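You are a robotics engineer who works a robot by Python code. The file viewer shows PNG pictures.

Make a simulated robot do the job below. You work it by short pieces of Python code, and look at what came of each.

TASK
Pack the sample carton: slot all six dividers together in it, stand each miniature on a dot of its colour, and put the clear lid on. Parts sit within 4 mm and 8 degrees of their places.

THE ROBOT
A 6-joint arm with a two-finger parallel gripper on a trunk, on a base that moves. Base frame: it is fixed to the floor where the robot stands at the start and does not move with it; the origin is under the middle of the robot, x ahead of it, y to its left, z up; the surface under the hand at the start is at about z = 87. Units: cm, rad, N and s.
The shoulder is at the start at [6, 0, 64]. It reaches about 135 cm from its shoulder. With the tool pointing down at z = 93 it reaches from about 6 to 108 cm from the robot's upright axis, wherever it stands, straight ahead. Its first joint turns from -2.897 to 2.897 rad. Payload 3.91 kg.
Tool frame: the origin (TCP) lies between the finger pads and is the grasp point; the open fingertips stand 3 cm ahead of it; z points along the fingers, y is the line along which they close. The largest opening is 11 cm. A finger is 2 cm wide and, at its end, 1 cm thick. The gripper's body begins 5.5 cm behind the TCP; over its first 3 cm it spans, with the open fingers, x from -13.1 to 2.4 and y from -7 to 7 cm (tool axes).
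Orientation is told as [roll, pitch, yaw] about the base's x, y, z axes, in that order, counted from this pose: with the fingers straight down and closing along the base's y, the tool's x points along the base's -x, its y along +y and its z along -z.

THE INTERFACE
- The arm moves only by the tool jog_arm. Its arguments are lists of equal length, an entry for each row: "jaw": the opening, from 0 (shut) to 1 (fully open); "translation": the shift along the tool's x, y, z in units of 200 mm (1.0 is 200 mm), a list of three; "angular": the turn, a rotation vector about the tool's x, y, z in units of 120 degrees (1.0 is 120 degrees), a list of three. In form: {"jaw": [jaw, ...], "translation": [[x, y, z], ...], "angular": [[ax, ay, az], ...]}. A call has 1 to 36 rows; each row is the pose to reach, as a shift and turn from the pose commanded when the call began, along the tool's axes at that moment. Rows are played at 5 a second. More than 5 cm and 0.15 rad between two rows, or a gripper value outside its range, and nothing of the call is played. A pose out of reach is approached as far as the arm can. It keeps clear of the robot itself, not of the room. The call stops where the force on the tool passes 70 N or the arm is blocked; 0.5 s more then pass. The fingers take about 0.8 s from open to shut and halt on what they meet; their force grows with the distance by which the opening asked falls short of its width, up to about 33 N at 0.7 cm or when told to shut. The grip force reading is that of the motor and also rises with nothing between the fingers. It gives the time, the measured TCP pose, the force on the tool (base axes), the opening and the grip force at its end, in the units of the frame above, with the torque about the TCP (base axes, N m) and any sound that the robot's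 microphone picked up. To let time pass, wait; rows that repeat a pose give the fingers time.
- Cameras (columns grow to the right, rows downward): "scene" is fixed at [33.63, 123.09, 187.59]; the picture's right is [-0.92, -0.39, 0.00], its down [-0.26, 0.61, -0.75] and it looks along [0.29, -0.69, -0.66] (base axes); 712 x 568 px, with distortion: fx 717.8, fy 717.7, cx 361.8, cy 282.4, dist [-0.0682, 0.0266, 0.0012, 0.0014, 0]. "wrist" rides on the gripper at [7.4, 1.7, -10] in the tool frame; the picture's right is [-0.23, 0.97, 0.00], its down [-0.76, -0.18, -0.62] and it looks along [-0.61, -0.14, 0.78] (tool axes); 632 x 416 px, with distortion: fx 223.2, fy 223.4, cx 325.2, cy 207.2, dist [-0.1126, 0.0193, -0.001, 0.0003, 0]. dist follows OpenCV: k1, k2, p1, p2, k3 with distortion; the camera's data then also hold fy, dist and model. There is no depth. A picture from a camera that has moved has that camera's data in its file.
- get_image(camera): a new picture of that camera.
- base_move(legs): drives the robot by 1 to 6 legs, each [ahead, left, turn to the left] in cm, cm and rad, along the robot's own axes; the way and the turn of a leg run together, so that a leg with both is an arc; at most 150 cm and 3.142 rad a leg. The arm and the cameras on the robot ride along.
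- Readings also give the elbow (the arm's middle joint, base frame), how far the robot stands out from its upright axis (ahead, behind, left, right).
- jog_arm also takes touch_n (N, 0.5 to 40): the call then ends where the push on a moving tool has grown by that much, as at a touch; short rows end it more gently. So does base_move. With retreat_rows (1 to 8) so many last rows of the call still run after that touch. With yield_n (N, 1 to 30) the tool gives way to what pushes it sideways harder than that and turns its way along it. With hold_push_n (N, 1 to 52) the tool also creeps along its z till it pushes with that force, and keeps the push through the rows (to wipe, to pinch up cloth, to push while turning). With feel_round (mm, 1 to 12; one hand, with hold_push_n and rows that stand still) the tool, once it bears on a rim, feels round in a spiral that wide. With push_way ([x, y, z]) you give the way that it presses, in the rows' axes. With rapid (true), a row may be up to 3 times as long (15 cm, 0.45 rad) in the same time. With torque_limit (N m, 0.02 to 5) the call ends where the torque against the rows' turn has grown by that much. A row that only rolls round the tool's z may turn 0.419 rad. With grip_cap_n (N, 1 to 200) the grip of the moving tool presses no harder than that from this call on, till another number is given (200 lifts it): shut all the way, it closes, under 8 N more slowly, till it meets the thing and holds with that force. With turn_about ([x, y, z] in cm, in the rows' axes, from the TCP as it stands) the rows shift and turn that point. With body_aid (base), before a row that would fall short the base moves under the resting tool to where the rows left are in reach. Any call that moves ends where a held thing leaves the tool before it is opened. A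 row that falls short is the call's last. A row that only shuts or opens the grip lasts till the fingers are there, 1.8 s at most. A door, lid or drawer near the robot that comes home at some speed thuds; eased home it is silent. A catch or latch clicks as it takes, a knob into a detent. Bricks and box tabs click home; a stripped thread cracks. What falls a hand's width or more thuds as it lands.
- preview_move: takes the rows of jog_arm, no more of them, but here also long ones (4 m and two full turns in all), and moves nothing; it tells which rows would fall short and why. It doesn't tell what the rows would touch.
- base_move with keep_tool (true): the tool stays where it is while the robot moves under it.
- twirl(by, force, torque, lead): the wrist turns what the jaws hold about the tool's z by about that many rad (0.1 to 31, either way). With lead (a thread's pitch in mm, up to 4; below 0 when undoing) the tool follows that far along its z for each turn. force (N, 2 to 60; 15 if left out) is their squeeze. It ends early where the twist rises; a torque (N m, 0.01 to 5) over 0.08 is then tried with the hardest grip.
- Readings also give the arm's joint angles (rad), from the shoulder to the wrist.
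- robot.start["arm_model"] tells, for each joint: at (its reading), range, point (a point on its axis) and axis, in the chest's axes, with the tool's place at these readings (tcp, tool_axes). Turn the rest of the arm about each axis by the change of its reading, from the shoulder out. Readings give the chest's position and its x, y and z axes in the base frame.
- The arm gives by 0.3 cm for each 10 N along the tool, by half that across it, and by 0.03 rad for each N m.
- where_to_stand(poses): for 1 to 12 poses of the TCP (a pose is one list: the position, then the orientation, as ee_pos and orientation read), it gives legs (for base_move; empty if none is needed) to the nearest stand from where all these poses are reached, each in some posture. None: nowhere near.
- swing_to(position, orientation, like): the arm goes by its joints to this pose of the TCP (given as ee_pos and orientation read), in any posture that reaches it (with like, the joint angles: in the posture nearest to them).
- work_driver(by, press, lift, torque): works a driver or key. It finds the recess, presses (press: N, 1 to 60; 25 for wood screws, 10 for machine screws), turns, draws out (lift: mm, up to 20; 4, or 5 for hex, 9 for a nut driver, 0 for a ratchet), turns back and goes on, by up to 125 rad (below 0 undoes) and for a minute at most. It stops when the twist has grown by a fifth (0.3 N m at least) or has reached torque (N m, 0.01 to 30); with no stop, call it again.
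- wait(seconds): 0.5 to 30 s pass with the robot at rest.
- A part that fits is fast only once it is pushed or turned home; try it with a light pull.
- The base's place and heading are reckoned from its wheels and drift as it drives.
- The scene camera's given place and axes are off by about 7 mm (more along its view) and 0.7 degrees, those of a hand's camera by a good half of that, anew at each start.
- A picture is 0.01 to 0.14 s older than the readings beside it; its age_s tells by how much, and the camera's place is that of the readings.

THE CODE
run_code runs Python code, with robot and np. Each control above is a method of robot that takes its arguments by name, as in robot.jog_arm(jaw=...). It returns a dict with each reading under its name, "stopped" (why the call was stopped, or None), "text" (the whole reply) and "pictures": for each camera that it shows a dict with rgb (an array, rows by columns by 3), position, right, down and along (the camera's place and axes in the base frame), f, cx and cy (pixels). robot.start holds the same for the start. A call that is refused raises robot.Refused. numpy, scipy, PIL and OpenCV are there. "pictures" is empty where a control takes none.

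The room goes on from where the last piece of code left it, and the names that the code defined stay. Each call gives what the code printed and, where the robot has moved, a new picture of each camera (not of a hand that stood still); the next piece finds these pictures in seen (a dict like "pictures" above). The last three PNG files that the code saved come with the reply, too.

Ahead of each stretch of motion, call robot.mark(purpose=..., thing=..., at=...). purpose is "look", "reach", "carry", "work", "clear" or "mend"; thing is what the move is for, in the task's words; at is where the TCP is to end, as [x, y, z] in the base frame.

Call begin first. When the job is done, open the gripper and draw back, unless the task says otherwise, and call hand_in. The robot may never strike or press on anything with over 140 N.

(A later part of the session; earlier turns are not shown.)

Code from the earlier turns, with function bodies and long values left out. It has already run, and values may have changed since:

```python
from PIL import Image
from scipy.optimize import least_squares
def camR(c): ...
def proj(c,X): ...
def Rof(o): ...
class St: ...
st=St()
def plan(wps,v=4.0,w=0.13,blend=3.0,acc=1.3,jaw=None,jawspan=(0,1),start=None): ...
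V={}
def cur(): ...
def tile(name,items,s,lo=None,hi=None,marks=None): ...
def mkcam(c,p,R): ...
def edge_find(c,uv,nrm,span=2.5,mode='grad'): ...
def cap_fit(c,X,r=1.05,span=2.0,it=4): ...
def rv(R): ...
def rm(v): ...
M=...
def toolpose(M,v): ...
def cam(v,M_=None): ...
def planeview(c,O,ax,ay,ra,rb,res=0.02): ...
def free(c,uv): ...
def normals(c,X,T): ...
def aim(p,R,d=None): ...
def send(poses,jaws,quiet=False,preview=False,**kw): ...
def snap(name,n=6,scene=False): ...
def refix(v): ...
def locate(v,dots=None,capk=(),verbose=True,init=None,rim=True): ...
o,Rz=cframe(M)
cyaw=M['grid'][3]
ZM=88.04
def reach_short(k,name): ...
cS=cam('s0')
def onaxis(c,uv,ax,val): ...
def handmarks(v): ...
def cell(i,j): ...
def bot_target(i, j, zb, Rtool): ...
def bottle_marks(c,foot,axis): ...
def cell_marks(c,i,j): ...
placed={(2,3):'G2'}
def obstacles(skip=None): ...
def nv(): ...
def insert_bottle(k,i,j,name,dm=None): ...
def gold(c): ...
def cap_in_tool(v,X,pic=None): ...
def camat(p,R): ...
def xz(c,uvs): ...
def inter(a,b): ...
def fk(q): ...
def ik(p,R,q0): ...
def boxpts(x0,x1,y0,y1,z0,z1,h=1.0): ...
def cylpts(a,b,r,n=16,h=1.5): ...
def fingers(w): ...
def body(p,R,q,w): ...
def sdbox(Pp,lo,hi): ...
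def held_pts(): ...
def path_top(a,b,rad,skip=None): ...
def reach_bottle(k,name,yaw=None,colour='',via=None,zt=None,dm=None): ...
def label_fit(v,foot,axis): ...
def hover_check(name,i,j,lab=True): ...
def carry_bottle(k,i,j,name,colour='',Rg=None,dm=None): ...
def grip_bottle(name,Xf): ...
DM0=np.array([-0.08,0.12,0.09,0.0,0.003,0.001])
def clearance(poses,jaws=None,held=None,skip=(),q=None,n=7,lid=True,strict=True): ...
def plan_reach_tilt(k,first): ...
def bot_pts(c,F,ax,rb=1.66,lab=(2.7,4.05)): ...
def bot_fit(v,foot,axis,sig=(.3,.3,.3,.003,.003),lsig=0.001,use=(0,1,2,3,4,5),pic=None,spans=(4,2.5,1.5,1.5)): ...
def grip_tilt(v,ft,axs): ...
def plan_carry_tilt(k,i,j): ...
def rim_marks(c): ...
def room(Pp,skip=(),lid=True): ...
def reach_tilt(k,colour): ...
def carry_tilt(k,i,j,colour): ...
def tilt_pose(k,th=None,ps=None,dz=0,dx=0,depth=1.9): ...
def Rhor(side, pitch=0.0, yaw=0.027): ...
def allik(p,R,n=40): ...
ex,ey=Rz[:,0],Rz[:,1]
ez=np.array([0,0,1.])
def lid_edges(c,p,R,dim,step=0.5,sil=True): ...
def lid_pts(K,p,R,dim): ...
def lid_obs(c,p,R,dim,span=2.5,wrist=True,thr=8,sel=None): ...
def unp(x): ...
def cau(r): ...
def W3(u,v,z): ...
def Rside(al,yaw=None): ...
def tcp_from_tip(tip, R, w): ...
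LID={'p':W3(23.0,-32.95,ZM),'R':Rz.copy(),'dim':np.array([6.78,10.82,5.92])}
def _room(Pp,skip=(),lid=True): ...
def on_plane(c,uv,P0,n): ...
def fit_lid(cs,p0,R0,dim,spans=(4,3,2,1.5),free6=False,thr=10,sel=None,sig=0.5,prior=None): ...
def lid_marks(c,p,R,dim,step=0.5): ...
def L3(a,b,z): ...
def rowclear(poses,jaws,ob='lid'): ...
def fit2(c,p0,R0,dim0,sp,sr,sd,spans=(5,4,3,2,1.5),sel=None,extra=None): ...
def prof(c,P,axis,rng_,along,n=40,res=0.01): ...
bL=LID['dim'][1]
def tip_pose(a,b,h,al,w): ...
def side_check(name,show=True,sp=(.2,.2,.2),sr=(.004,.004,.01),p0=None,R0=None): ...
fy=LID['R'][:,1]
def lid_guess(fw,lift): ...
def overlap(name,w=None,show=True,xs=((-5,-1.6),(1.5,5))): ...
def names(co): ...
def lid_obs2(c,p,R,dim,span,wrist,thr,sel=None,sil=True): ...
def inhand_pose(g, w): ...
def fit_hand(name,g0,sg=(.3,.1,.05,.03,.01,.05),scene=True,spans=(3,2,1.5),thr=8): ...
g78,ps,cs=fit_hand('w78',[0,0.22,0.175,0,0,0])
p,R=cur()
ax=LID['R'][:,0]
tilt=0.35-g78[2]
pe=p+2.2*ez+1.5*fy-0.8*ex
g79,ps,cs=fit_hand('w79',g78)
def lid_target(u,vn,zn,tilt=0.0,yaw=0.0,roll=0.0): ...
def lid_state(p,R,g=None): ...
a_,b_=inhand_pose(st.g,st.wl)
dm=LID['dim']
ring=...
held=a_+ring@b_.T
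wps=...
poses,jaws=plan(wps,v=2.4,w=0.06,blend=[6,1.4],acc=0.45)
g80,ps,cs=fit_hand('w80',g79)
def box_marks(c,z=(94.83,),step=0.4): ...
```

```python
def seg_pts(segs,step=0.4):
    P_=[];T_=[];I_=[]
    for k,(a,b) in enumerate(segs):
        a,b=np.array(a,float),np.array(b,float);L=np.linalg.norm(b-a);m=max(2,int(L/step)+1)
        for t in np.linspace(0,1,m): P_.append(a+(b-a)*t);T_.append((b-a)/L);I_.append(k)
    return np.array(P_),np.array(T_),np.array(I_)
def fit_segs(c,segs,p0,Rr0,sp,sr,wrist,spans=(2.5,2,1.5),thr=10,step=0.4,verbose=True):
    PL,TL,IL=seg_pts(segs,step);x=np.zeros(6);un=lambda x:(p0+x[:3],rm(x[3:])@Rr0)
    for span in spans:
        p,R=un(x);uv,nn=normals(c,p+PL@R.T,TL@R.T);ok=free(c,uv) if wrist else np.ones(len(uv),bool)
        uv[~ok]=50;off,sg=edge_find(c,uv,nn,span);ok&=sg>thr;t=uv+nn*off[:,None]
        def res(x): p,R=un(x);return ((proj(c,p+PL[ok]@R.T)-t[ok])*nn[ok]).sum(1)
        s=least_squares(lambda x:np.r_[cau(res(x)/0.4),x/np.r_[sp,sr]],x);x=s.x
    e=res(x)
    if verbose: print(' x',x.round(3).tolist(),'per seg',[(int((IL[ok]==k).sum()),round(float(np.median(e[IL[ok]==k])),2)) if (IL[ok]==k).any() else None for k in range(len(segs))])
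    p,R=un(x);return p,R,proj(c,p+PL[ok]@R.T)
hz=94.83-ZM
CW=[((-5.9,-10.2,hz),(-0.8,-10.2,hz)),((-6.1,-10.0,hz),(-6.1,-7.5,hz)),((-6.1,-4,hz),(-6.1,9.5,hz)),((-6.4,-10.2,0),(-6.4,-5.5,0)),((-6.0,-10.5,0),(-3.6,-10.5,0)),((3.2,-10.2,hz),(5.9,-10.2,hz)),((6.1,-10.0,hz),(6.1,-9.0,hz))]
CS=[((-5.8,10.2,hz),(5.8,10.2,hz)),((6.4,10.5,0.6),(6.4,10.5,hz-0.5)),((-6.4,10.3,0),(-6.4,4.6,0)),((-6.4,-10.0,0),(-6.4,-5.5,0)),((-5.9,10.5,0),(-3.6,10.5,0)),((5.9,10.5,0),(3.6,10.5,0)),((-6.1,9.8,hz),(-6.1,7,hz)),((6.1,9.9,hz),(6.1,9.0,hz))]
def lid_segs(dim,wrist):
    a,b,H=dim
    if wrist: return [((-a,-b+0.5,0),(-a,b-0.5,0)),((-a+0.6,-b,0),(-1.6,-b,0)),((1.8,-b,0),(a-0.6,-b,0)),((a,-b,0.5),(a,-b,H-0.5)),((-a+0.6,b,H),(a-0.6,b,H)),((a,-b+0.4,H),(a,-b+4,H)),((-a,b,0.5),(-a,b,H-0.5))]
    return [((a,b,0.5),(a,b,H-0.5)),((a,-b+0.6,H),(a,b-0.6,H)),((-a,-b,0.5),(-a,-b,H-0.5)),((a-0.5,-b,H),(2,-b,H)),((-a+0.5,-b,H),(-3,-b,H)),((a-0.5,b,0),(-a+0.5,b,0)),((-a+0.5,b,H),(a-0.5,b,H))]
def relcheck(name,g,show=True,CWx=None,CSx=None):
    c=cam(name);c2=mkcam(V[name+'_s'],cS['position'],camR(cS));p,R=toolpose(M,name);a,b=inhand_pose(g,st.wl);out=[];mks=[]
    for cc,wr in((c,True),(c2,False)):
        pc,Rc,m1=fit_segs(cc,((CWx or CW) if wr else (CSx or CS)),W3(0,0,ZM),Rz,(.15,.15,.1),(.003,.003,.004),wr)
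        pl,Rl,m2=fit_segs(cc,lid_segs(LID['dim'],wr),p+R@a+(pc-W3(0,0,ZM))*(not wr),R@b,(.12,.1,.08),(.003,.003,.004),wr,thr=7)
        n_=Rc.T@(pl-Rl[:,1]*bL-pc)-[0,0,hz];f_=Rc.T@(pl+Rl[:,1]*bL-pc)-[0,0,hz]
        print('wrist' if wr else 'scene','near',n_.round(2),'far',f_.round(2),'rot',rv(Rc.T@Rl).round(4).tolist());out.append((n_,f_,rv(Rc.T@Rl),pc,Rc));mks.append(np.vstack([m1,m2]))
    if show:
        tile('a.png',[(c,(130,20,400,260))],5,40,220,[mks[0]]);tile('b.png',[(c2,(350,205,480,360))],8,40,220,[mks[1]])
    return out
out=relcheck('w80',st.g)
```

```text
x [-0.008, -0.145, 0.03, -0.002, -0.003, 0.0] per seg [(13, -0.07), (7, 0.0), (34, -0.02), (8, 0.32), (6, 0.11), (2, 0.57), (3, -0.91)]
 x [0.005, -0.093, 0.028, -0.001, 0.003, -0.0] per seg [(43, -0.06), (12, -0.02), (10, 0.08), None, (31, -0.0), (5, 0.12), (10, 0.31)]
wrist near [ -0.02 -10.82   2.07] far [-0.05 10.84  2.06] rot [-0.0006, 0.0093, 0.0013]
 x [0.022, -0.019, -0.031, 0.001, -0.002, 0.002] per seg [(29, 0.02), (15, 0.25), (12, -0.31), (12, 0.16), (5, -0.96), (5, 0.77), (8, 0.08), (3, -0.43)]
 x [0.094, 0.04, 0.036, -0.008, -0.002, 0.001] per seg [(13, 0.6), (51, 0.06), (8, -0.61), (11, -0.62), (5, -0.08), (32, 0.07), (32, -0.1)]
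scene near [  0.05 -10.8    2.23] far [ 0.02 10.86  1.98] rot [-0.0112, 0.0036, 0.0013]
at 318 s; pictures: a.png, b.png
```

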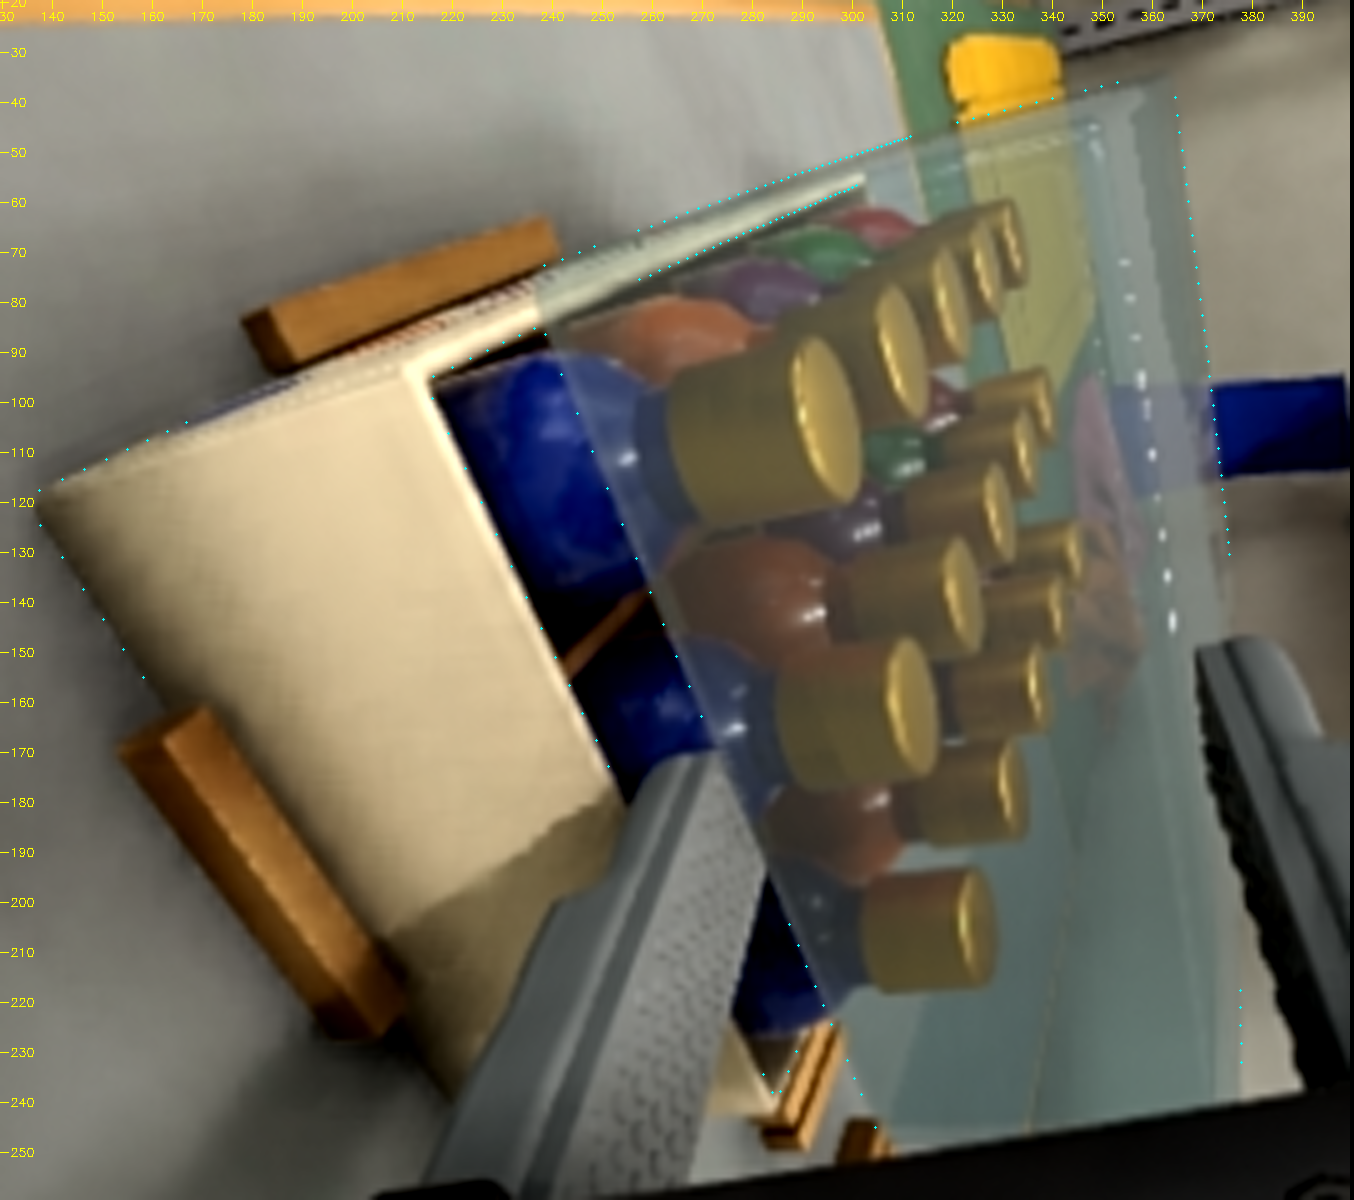

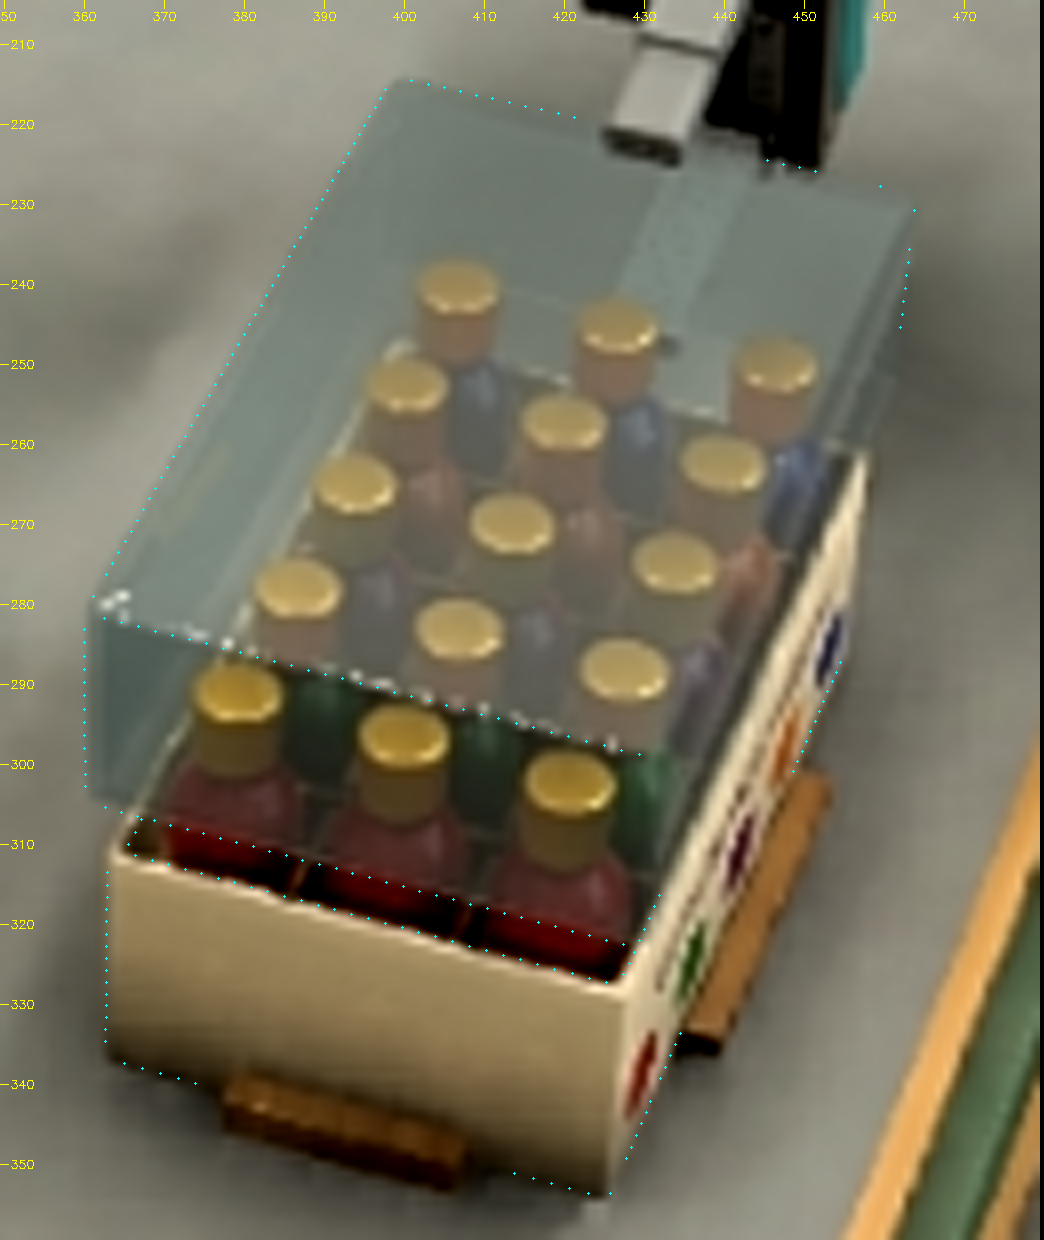

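```python
p,R=cur();a_,b_=inhand_pose(st.g,st.wl);nearT=a_-b_[:,1]*bL
N0=p+R@nearT
Rn=rm(-0.005*ey-0.003*ex-0.001*ez)@R
dzs=[0.4,0.85,1.25,1.55]+list(np.arange(1.72,4.1,0.15))
poses=[]
for k,dz in enumerate(dzs):
    f=min(1,(k+1)/3);Rk=rm(f*rv(Rn@R.T))@R
    poses.append((N0-0.07*f*ey-dz*ez-Rk@nearT,Rk))
print(len(poses))
r=send(poses,[0]*len(poses),touch_n=2.2)
print(r['text'][:260],r['stopped'],'went down',(p-cur()[0]).round(2))
c=snap('w81',n=12,scene=True);c=locate('w81',dots=[],rim=False)
print(lid_state(*toolpose(M,'w81')))
c2=mkcam(V['w81_s'],cS['position'],camR(cS))
tile('a.png',[(c,(150,20,400,260))],5,40,220);tile('b.png',[(c2,(350,215,480,360))],8,40,220)
```

```text
20
t 322.5 pos [64.71, 9.65, 96.83] ori [1.399, 0.0, 0.03] F [1.5, 0.4, 1.7] T [-0.02, 0.09, -0.01] w 6.08 gf 12.1 stop stopped in row 20: the force on the tool changed by as much as was asked; the commanded po 
t: 322.5
ee_pos: [64.71, 9.65, 96.83]
orientation: [1.399, 0.0, 0.03]
force: [1.5, 0.4, 1.7]
ft_torque: [-0.02, 0.09, -0.01]
gripper_width: 6.08
grasp_force: 12.1
joint angles: [0.175, 0.086, 0.0, 1.984, 1.321, 1.663, -0.532]
elbow: [15.62, -1.73, 122.81]
join stopped in row 20: the force on the tool changed by as much as was asked; the commanded pose now lies on the row's line, as far along as the tool got went down [0.02 0.06 3.57]
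w81 obs [] rms None rim 0 None 
  d [-0.1877, -0.0085, 0.1018, 0.0042, 0.0053, 0.0042] sd [0.082, 0.091, 0.083] tool [64.718, 9.708, 96.804] [1.399, 0.0005, 0.031]
(array([ -0.15, -11.08,  93.33]), array([-0.2 , 10.58, 93.33]), array([ 0., -0.,  0.]))
at 323 s; pictures: scene, wrist, a.png, b.png
```

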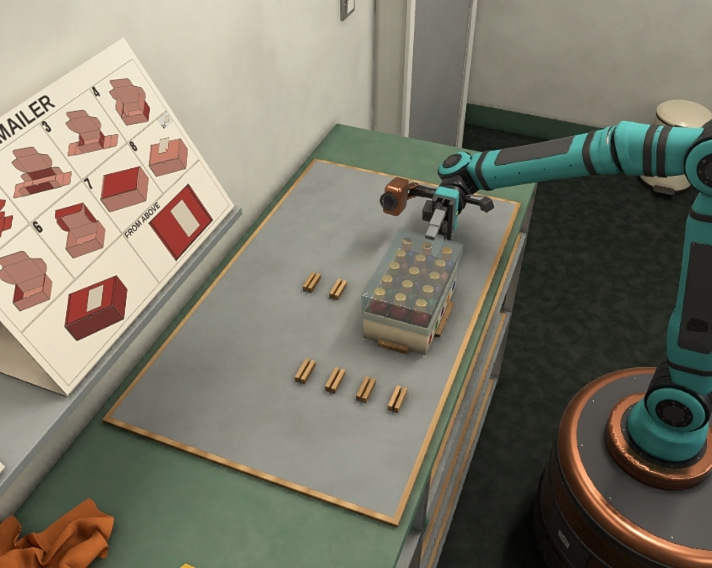

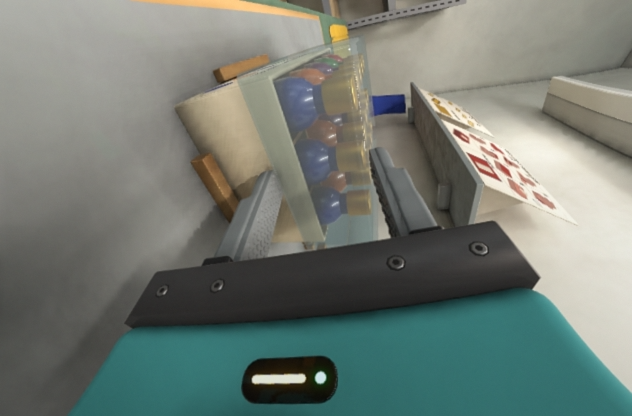

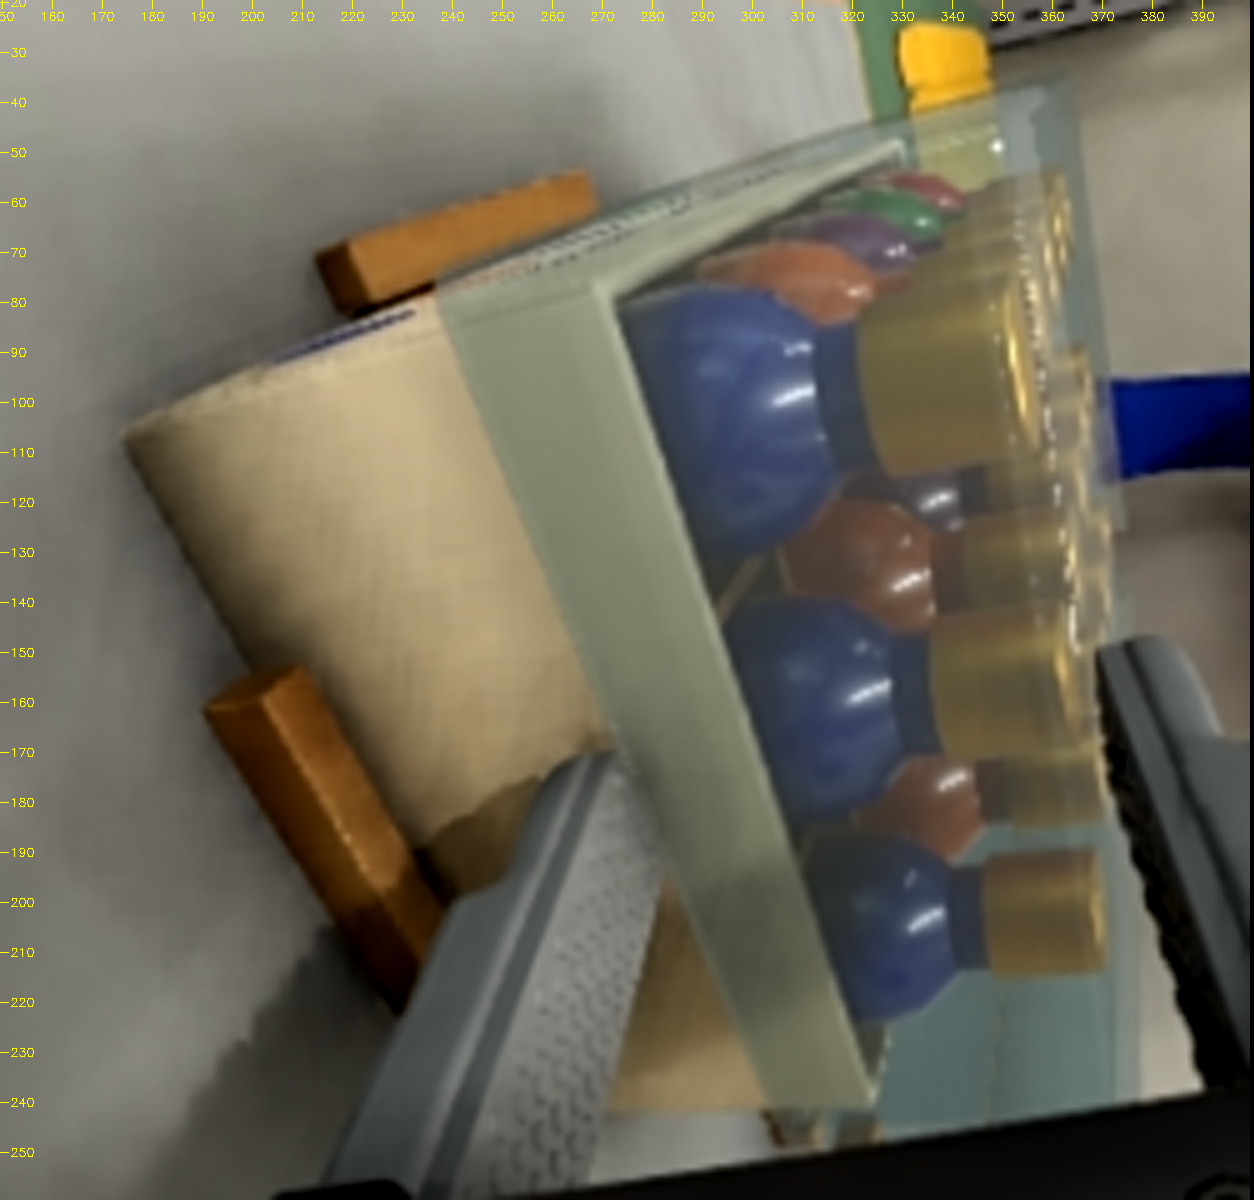

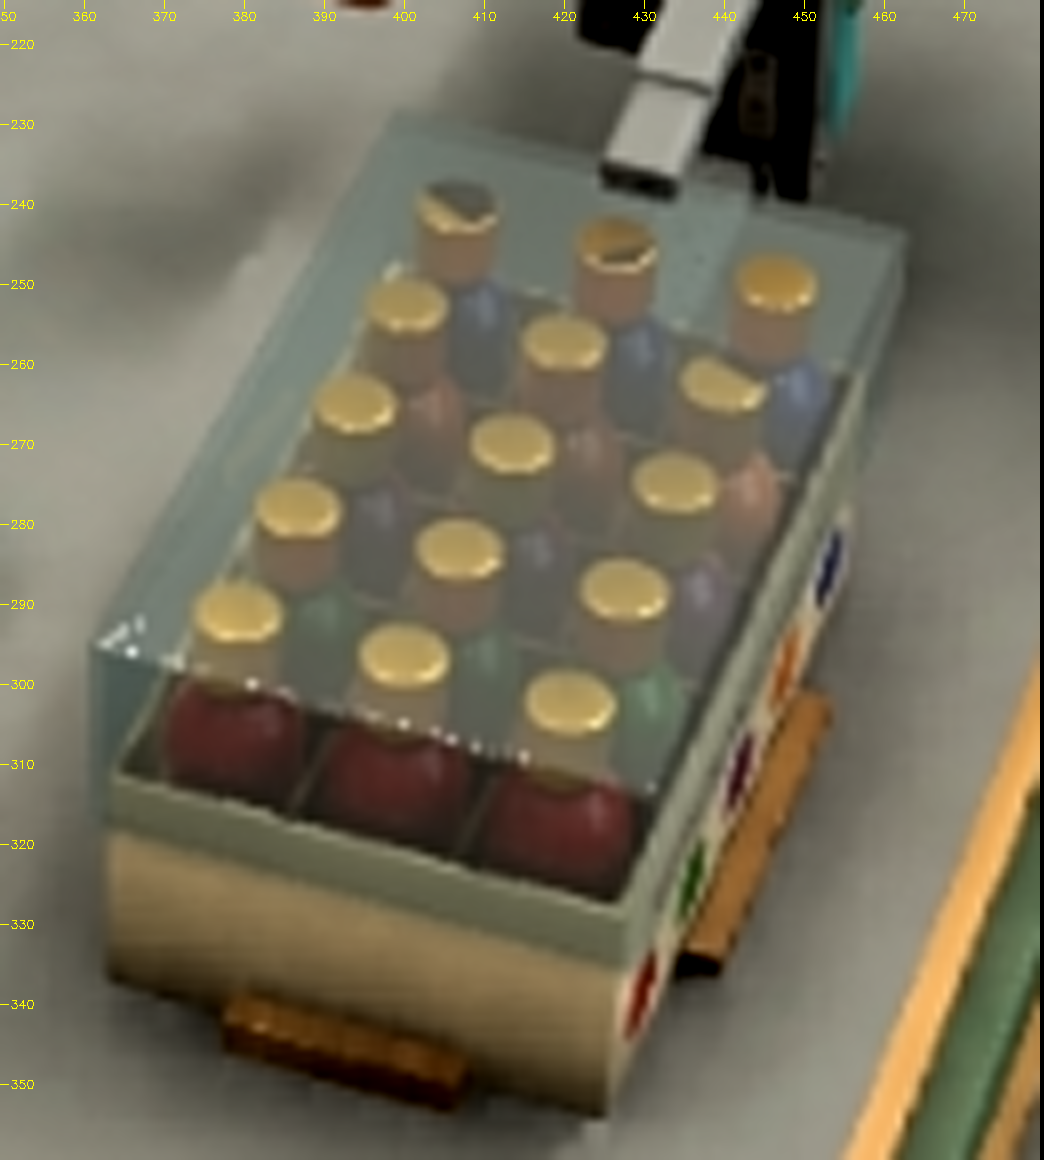

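```python
CW2=[((-5.9,-10.2,hz),(5.5,-10.2,hz)),((-6.1,-10.0,hz),(-6.1,9.5,hz)),((-6.4,-10.2,0),(-6.4,-5.5,0)),((-6.0,-10.5,0),(-3.6,-10.5,0)),((6.1,-10.0,hz),(6.1,-9.0,hz))]
CS2=[((-5.8,10.2,hz),(5.8,10.2,hz)),((6.4,10.5,0.6),(6.4,10.5,hz-2.2)),((-6.4,10.3,0),(-6.4,4.6,0)),((-6.4,-8.0,0),(-6.4,-5.5,0)),((-5.9,10.5,0),(-3.6,10.5,0)),((5.9,10.5,0),(3.6,10.5,0)),((-6.1,9.8,hz),(-6.1,7,hz))]
out=relcheck('w81',st.g,CWx=CW2,CSx=CS2)
print([ (Rz.T@(q[3]-W3(0,0,ZM))).round(2) for q in out])
```

```text
x [-0.066, -0.302, 0.104, -0.003, -0.001, -0.001] per seg [(29, -0.05), (49, -0.02), (8, 0.64), (6, 0.16), (3, -0.73)]
 x [0.008, -0.053, 0.025, 0.0, 0.002, 0.001] per seg [(47, -0.04), (12, -0.02), (10, -0.01), None, (29, 0.02), (5, 0.04), (8, 0.39)]
wrist near [ -0.04 -10.85  -1.62] far [-0.14 10.81 -1.54] rot [0.0035, 0.0009, 0.0043]
 x [0.024, 0.011, -0.033, 0.002, -0.002, 0.0] per seg [(29, 0.07), (10, 0.35), (14, -0.33), (7, -0.0), (6, -0.9), (6, 0.8), (8, 0.04)]
 x [0.151, 0.074, -0.079, -0.007, 0.0, -0.002] per seg [(13, 0.27), (51, 0.06), (11, -0.18), (9, 0.07), (9, 0.07), (32, -0.19), (32, -0.36)]
scene near [ -0.01 -11.    -1.49] far [-0.01 10.66 -1.67] rot [-0.0081, 0.0003, -0.0001]
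[array([-0.07, -0.3 ,  0.1 ]), array([ 0.02,  0.01, -0.03])]
at 323 s; pictures: a.png, b.png
```

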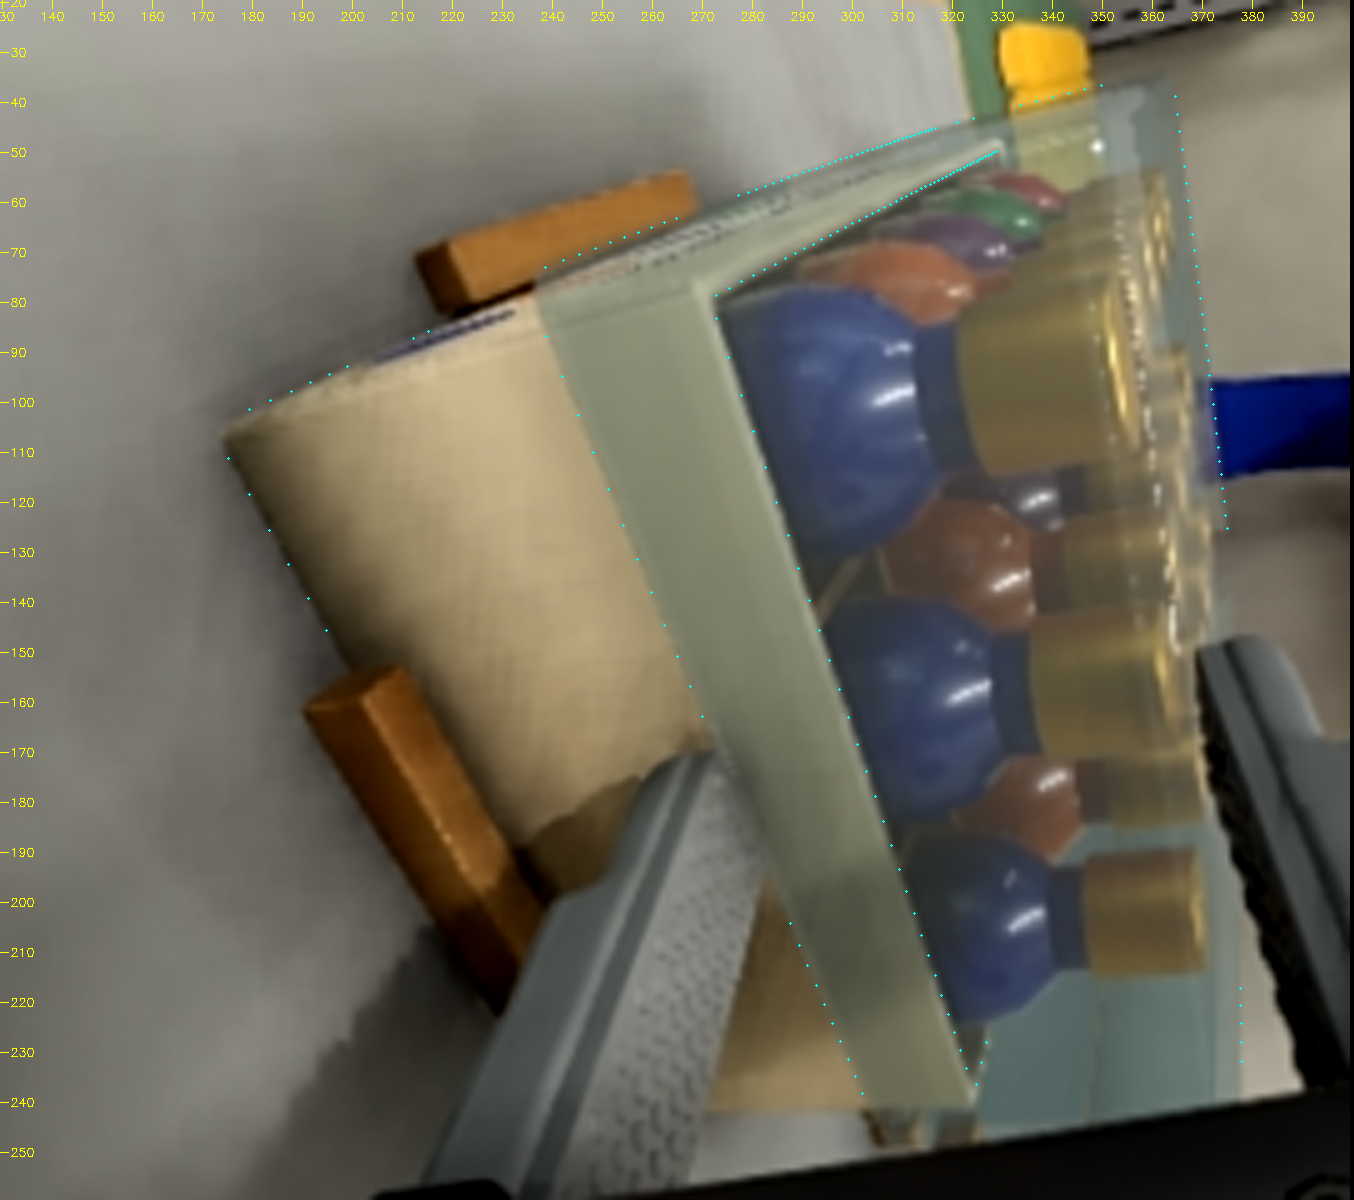

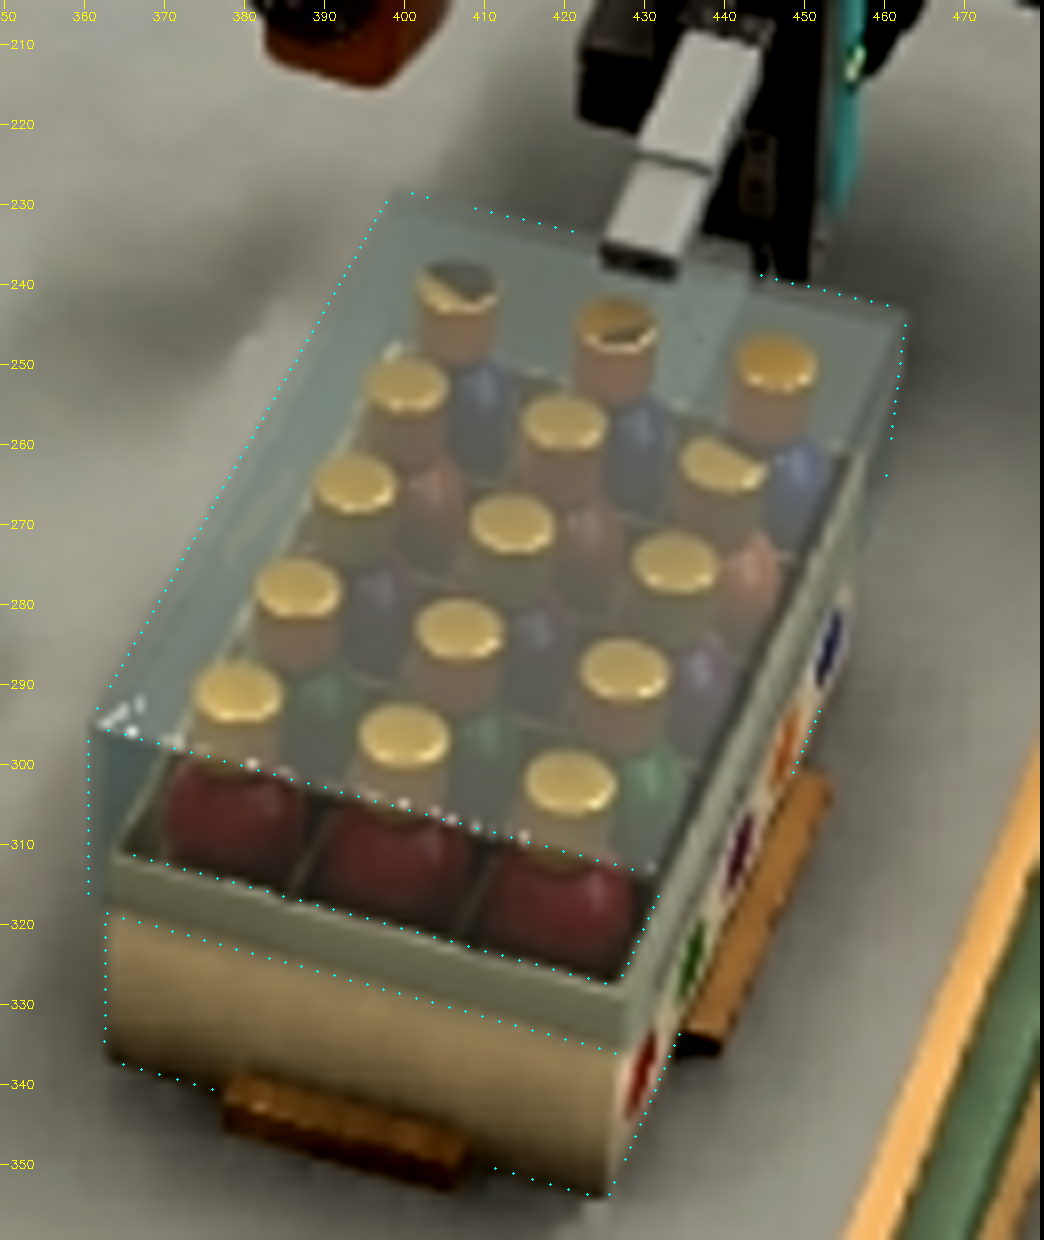

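```python
refix('w81')
LID.update(p=W3(0,0,93.23),R=Rz.copy())
p,R=cur()
robot.mark(purpose='clear',thing='clear lid',at=(p-2.5*ey).tolist())
r=send([(p,R)]*2,[7.1/11]*2)
c=snap('w82',n=8,scene=True)
st.d=np.r_[-0.08,0.2,0.08,0,0.003,0.002]
Rq=Rof([0.2,0,cyaw]);tipq=W3(0,0,99.2+0.9);pq=tipq-3.0*Rq[:,2]
wps=[(p-2.6*ey+0.25*ez,R),aim(W3(0,-15.5,105.5),Rof([1.05,0,cyaw])),aim(pq+[0,-1.0,3.2],Rq),aim(pq,Rq)]
poses,jaws=plan(wps,v=3.4,w=0.13,blend=[1.0,5,2],acc=0.9,jaw=0,jawspan=(0.35,0.85))
rc=rowclear(poses,jaws);print(rc)
clearance(poses,jaws,strict=False)
c2=mkcam(V['w82_s'],cS['position'],camR(cS))
tile('b.png',[(c2,(350,215,480,360))],8,40,220)
```

```text
t 323.3 pos [64.84, 9.82, 96.78] ori [1.39, 0.0, 0.031] F [0.4, -0.4, -0.5] T [0.01, -0.02, 0.02] w 7.08 gf 0.1 stop  
   mean force [0.56, 0.12, 0.39]
[0.6, 1.5, 3.1, 3.5, 3.3, 2.9, 2.1, 2.5, 3.0, 3.4, 3.7, 2.9, 1.4, 0.6]
rows 14 ik err 0.0 max dq 0.13 q end [-0.3   0.03  0.    1.63  0.19  1.43  0.25] room (22.2, ('copper', 'shelf')) [(('fingers', 'lid'), (0.6, 0)), (('fingers', 'P3'), (1.1, 13)), (('fingers', 'carton'), (1.2, 0)), (('fingers', 'B3'), (1.6, 0)), (('fingers', 'O2'), (2.2, 13)), (('fingers', 'P1'), (2.4, 13)), (('fingers', 'P2'), (2.5, 13))]
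at 323 s; pictures: scene, wrist, b.png
```

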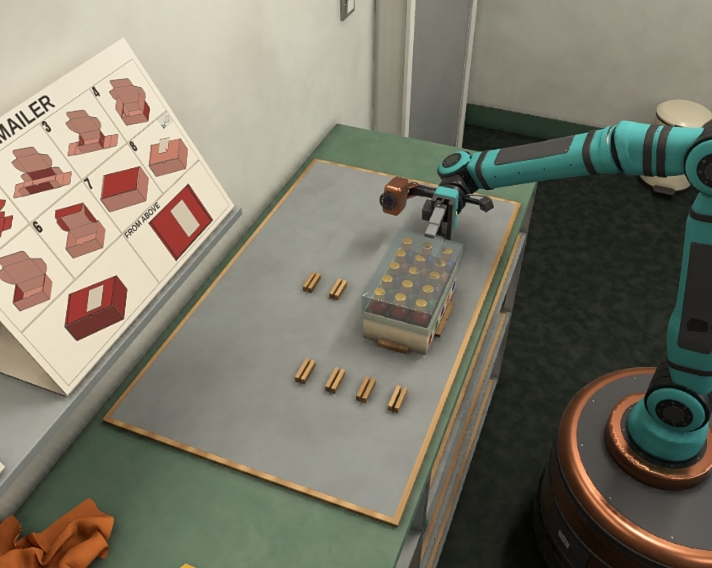

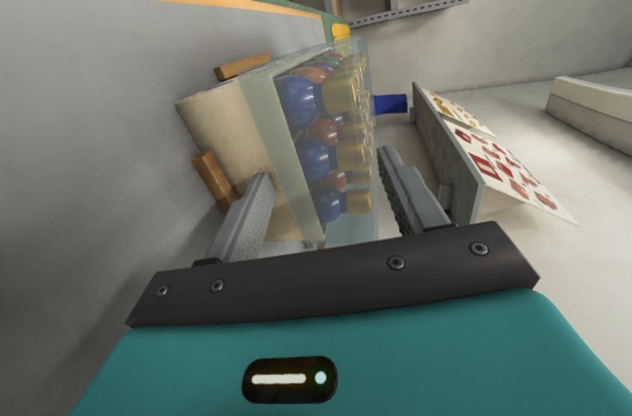

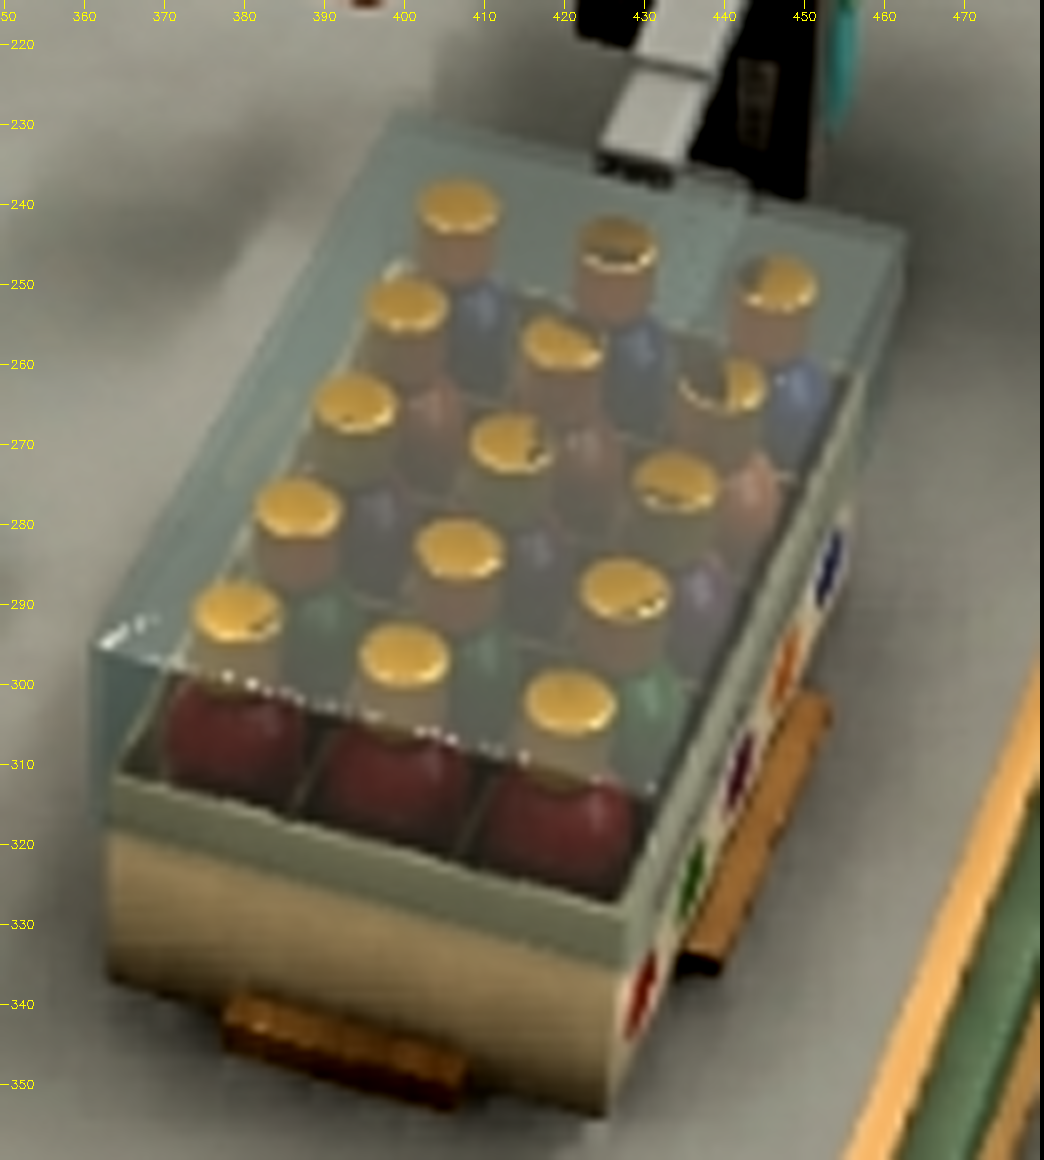

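```python
robot.mark(purpose='reach',thing='clear lid',at=pq.tolist())
r=send(poses,jaws)
c=snap('w83',n=8);c=locate('w83',dots=[],rim=False)
p,R=cur()
robot.mark(purpose='work',thing='clear lid',at=(p-0.9*ez).tolist())
ps_=[(p-dz*ez,R) for dz in (0.3,0.55,0.72,0.87,1.02,1.17,1.32,1.47)]
r=send(ps_,[0]*len(ps_),touch_n=10)
print(r['text']);print(p-cur()[0])
c=snap('w84',n=10,scene=True)
```

```text
t 326.9 pos [64.39, 22.32, 102.85] ori [0.2, -0.001, 0.026] F [-0.8, 0.2, -0.6] T [-0.01, 0.01, 0.0] w 1.89 gf 0.2 stop  
w83 obs [] rms None rim 0 None 
  d [-0.0993, 0.1876, 0.0507, -0.0013, 0.0028, -0.0004] sd [0.063, 0.058, 0.069] tool [64.464, 22.358, 103.011] [0.1987, -0.0001, 0.0248]
t 329.5 pos [64.33, 22.32, 102.31] ori [0.197, 0.002, 0.023] F [0.2, 0.0, 1.7] T [-0.05, -0.02, 0.0] w 0.0 gf 9.7 stop stopped in row 8: the force on the tool changed by as much as was asked; the commanded pos 
t: 329.5
ee_pos: [64.33, 22.32, 102.31]
orientation: [0.197, 0.002, 0.023]
force: [0.2, 0.0, 1.7]
ft_torque: [-0.05, -0.02, 0.0]
gripper_width: 0.0
grasp_force: 9.7
joint angles: [-0.304, 0.024, 0.0, 1.637, 0.192, 1.424, 0.257]
elbow: [11.84, 1.87, 122.86]
joints allow a turn about the tool's z of: [2.618, -3.142]
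robot x, y, heading: [0.06, -0.13, -0.002]
stands out: [77.8, 30.5, 30.5, 30.5]
chest position: [6.1, 0.04, 63.98]
chest axes: [[1.0, -0.0001, -0.0029], [0.0001, 1.0, -0.0007], [0.0029, 0.0007, 1.0]]
stopped in row 8: the force on the tool changed by as much as was asked; the commanded pose now lies on the row's line, as far along as the tool got
[0.  0.  0.7]
at 329 s; pictures: scene, wrist
```

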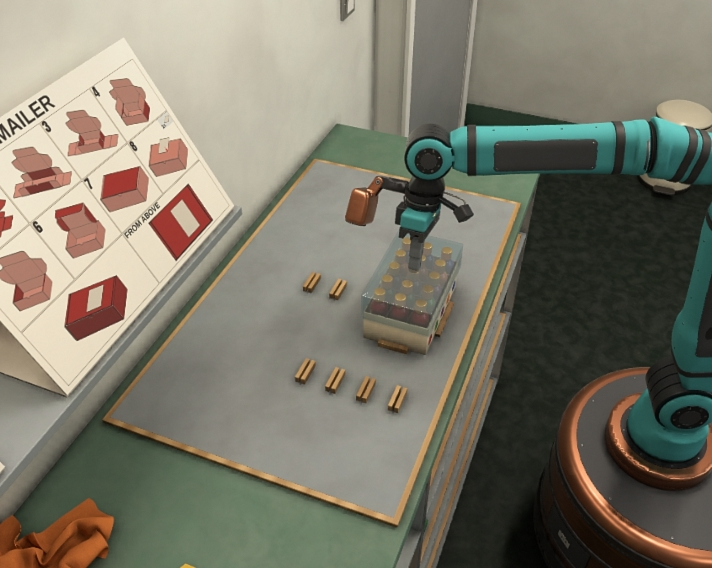

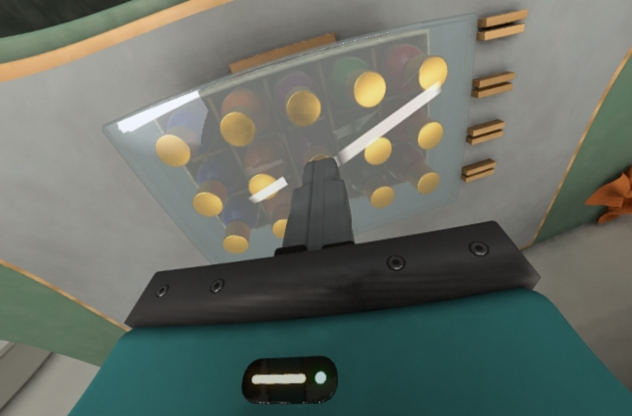

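```python
p,R=cur();pe=np.array([59.5,22.5,116.])
robot.mark(purpose='clear',thing='clear lid',at=pe.tolist())
poses,jaws=plan([(p+4*ez,R),(pe,Rof([0,0,cyaw]))],v=3.5,blend=[3],acc=1.0,jaw=1.0,jawspan=(0.15,0.85))
poses+=[poses[-1]]*2;jaws+=[1.0]*2
r=send(poses,jaws,grip_cap_n=200)
c=snap('w85',n=14,scene=True);c=locate('w85',dots=[],rim=False,init=DM0.copy())
c2=mkcam(V['w85_s'],cS['position'],camR(cS))
pc,Rc,m1=fit_segs(c2,CS2,W3(0,0,ZM),Rz,(.15,.15,.1),(.003,.003,.004),False)
pl,Rl,m2=fit_segs(c2,lid_segs(LID['dim'],False),W3(0,0,93.23),Rz,(.2,.2,.15),(.01,.01,.01),False,thr=7)
print('lid vs carton',(Rc.T@(pl-pc)-[0,0,hz]).round(2),rv(Rc.T@Rl).round(4),'carton moved',(Rz.T@(pc-W3(0,0,ZM))).round(2))
# caps through the lid
res=np.zeros((3,5,2));
for i in range(3):
    for j in range(5):
        X=np.r_[cell(i,j)[:2],98.7]
        try:
            Xf,r_,e=cap_fit(gold(c),X,1.0);res[i,j]=(Rz.T@(Xf-X))[:2]
        except Exception as ex_: res[i,j]=np.nan
print('cap offsets u\n',res[...,0].round(2),'\nv\n',res[...,1].round(2))
tile('b.png',[(c2,(350,215,480,360))],8,40,220)
Image.fromarray(planeview(c,W3(0,0,98.7),ey,-ex,(-13,13),(-9,11),0.02)).save('a.png')
print(placed)
```

```text
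t 331.7 pos [59.38, 22.55, 115.99] ori [0.003, 0.004, 0.022] F [-0.1, 0.1, 0.5] T [0.01, -0.01, -0.03] w 11.0 gf 0.2 stop  
   mean force [-0.26, 0.09, 0.12]
w85 obs [] rms None rim 0 None 
  d [-0.0705, 0.1413, 0.0754, 0.0029, 0.0044, -0.0047] sd [0.059, 0.065, 0.062] tool [59.43, 22.641, 116.075] [0.003, 0.0043, 0.0225]
 x [-0.003, 0.031, -0.029, 0.002, -0.001, 0.0] per seg [(29, 0.04), (9, 0.25), (14, -0.24), (7, -0.05), (6, -0.82), (5, 0.62), (8, 0.07)]
 x [0.046, -0.324, -0.099, -0.013, 0.002, -0.005] per seg [(12, 0.41), (50, 0.06), (13, -0.02), (11, 0.17), (9, -0.03), (32, -0.2), (32, -0.21)]
lid vs carton [ 0.04 -0.35 -1.67] [-0.02  0.   -0.  ] carton moved [-0.    0.03 -0.03]
cap offsets u
 [[-0.    0.06  0.05  0.02  0.12]
 [ 0.05 -0.19  0.09  0.2  -0.32]
 [-0.04 -0.29 -0.43 -0.03  0.04]] 
v
 [[-0.17 -0.07 -0.07 -0.08 -0.03]
 [-0.37 -0.21 -0.06 -0.04 -0.32]
 [-0.24 -0.01 -0.12  0.1  -0.11]]
{(2, 3): 'G2', (1, 3): 'G3', (1, 2): 'P3', (1, 0): 'B3', (1, 1): 'O2', (2, 0): 'B2', (2, 4): 'R1', (1, 4): 'R2', (0, 3): 'G1', (2, 1): 'O1', (0, 0): 'B1', (2, 2): 'P1', (0, 1): 'O3', (0, 4): 'R3', (0, 2): 'P2'}
at 332 s; pictures: scene, wrist, b.png, a.png
```

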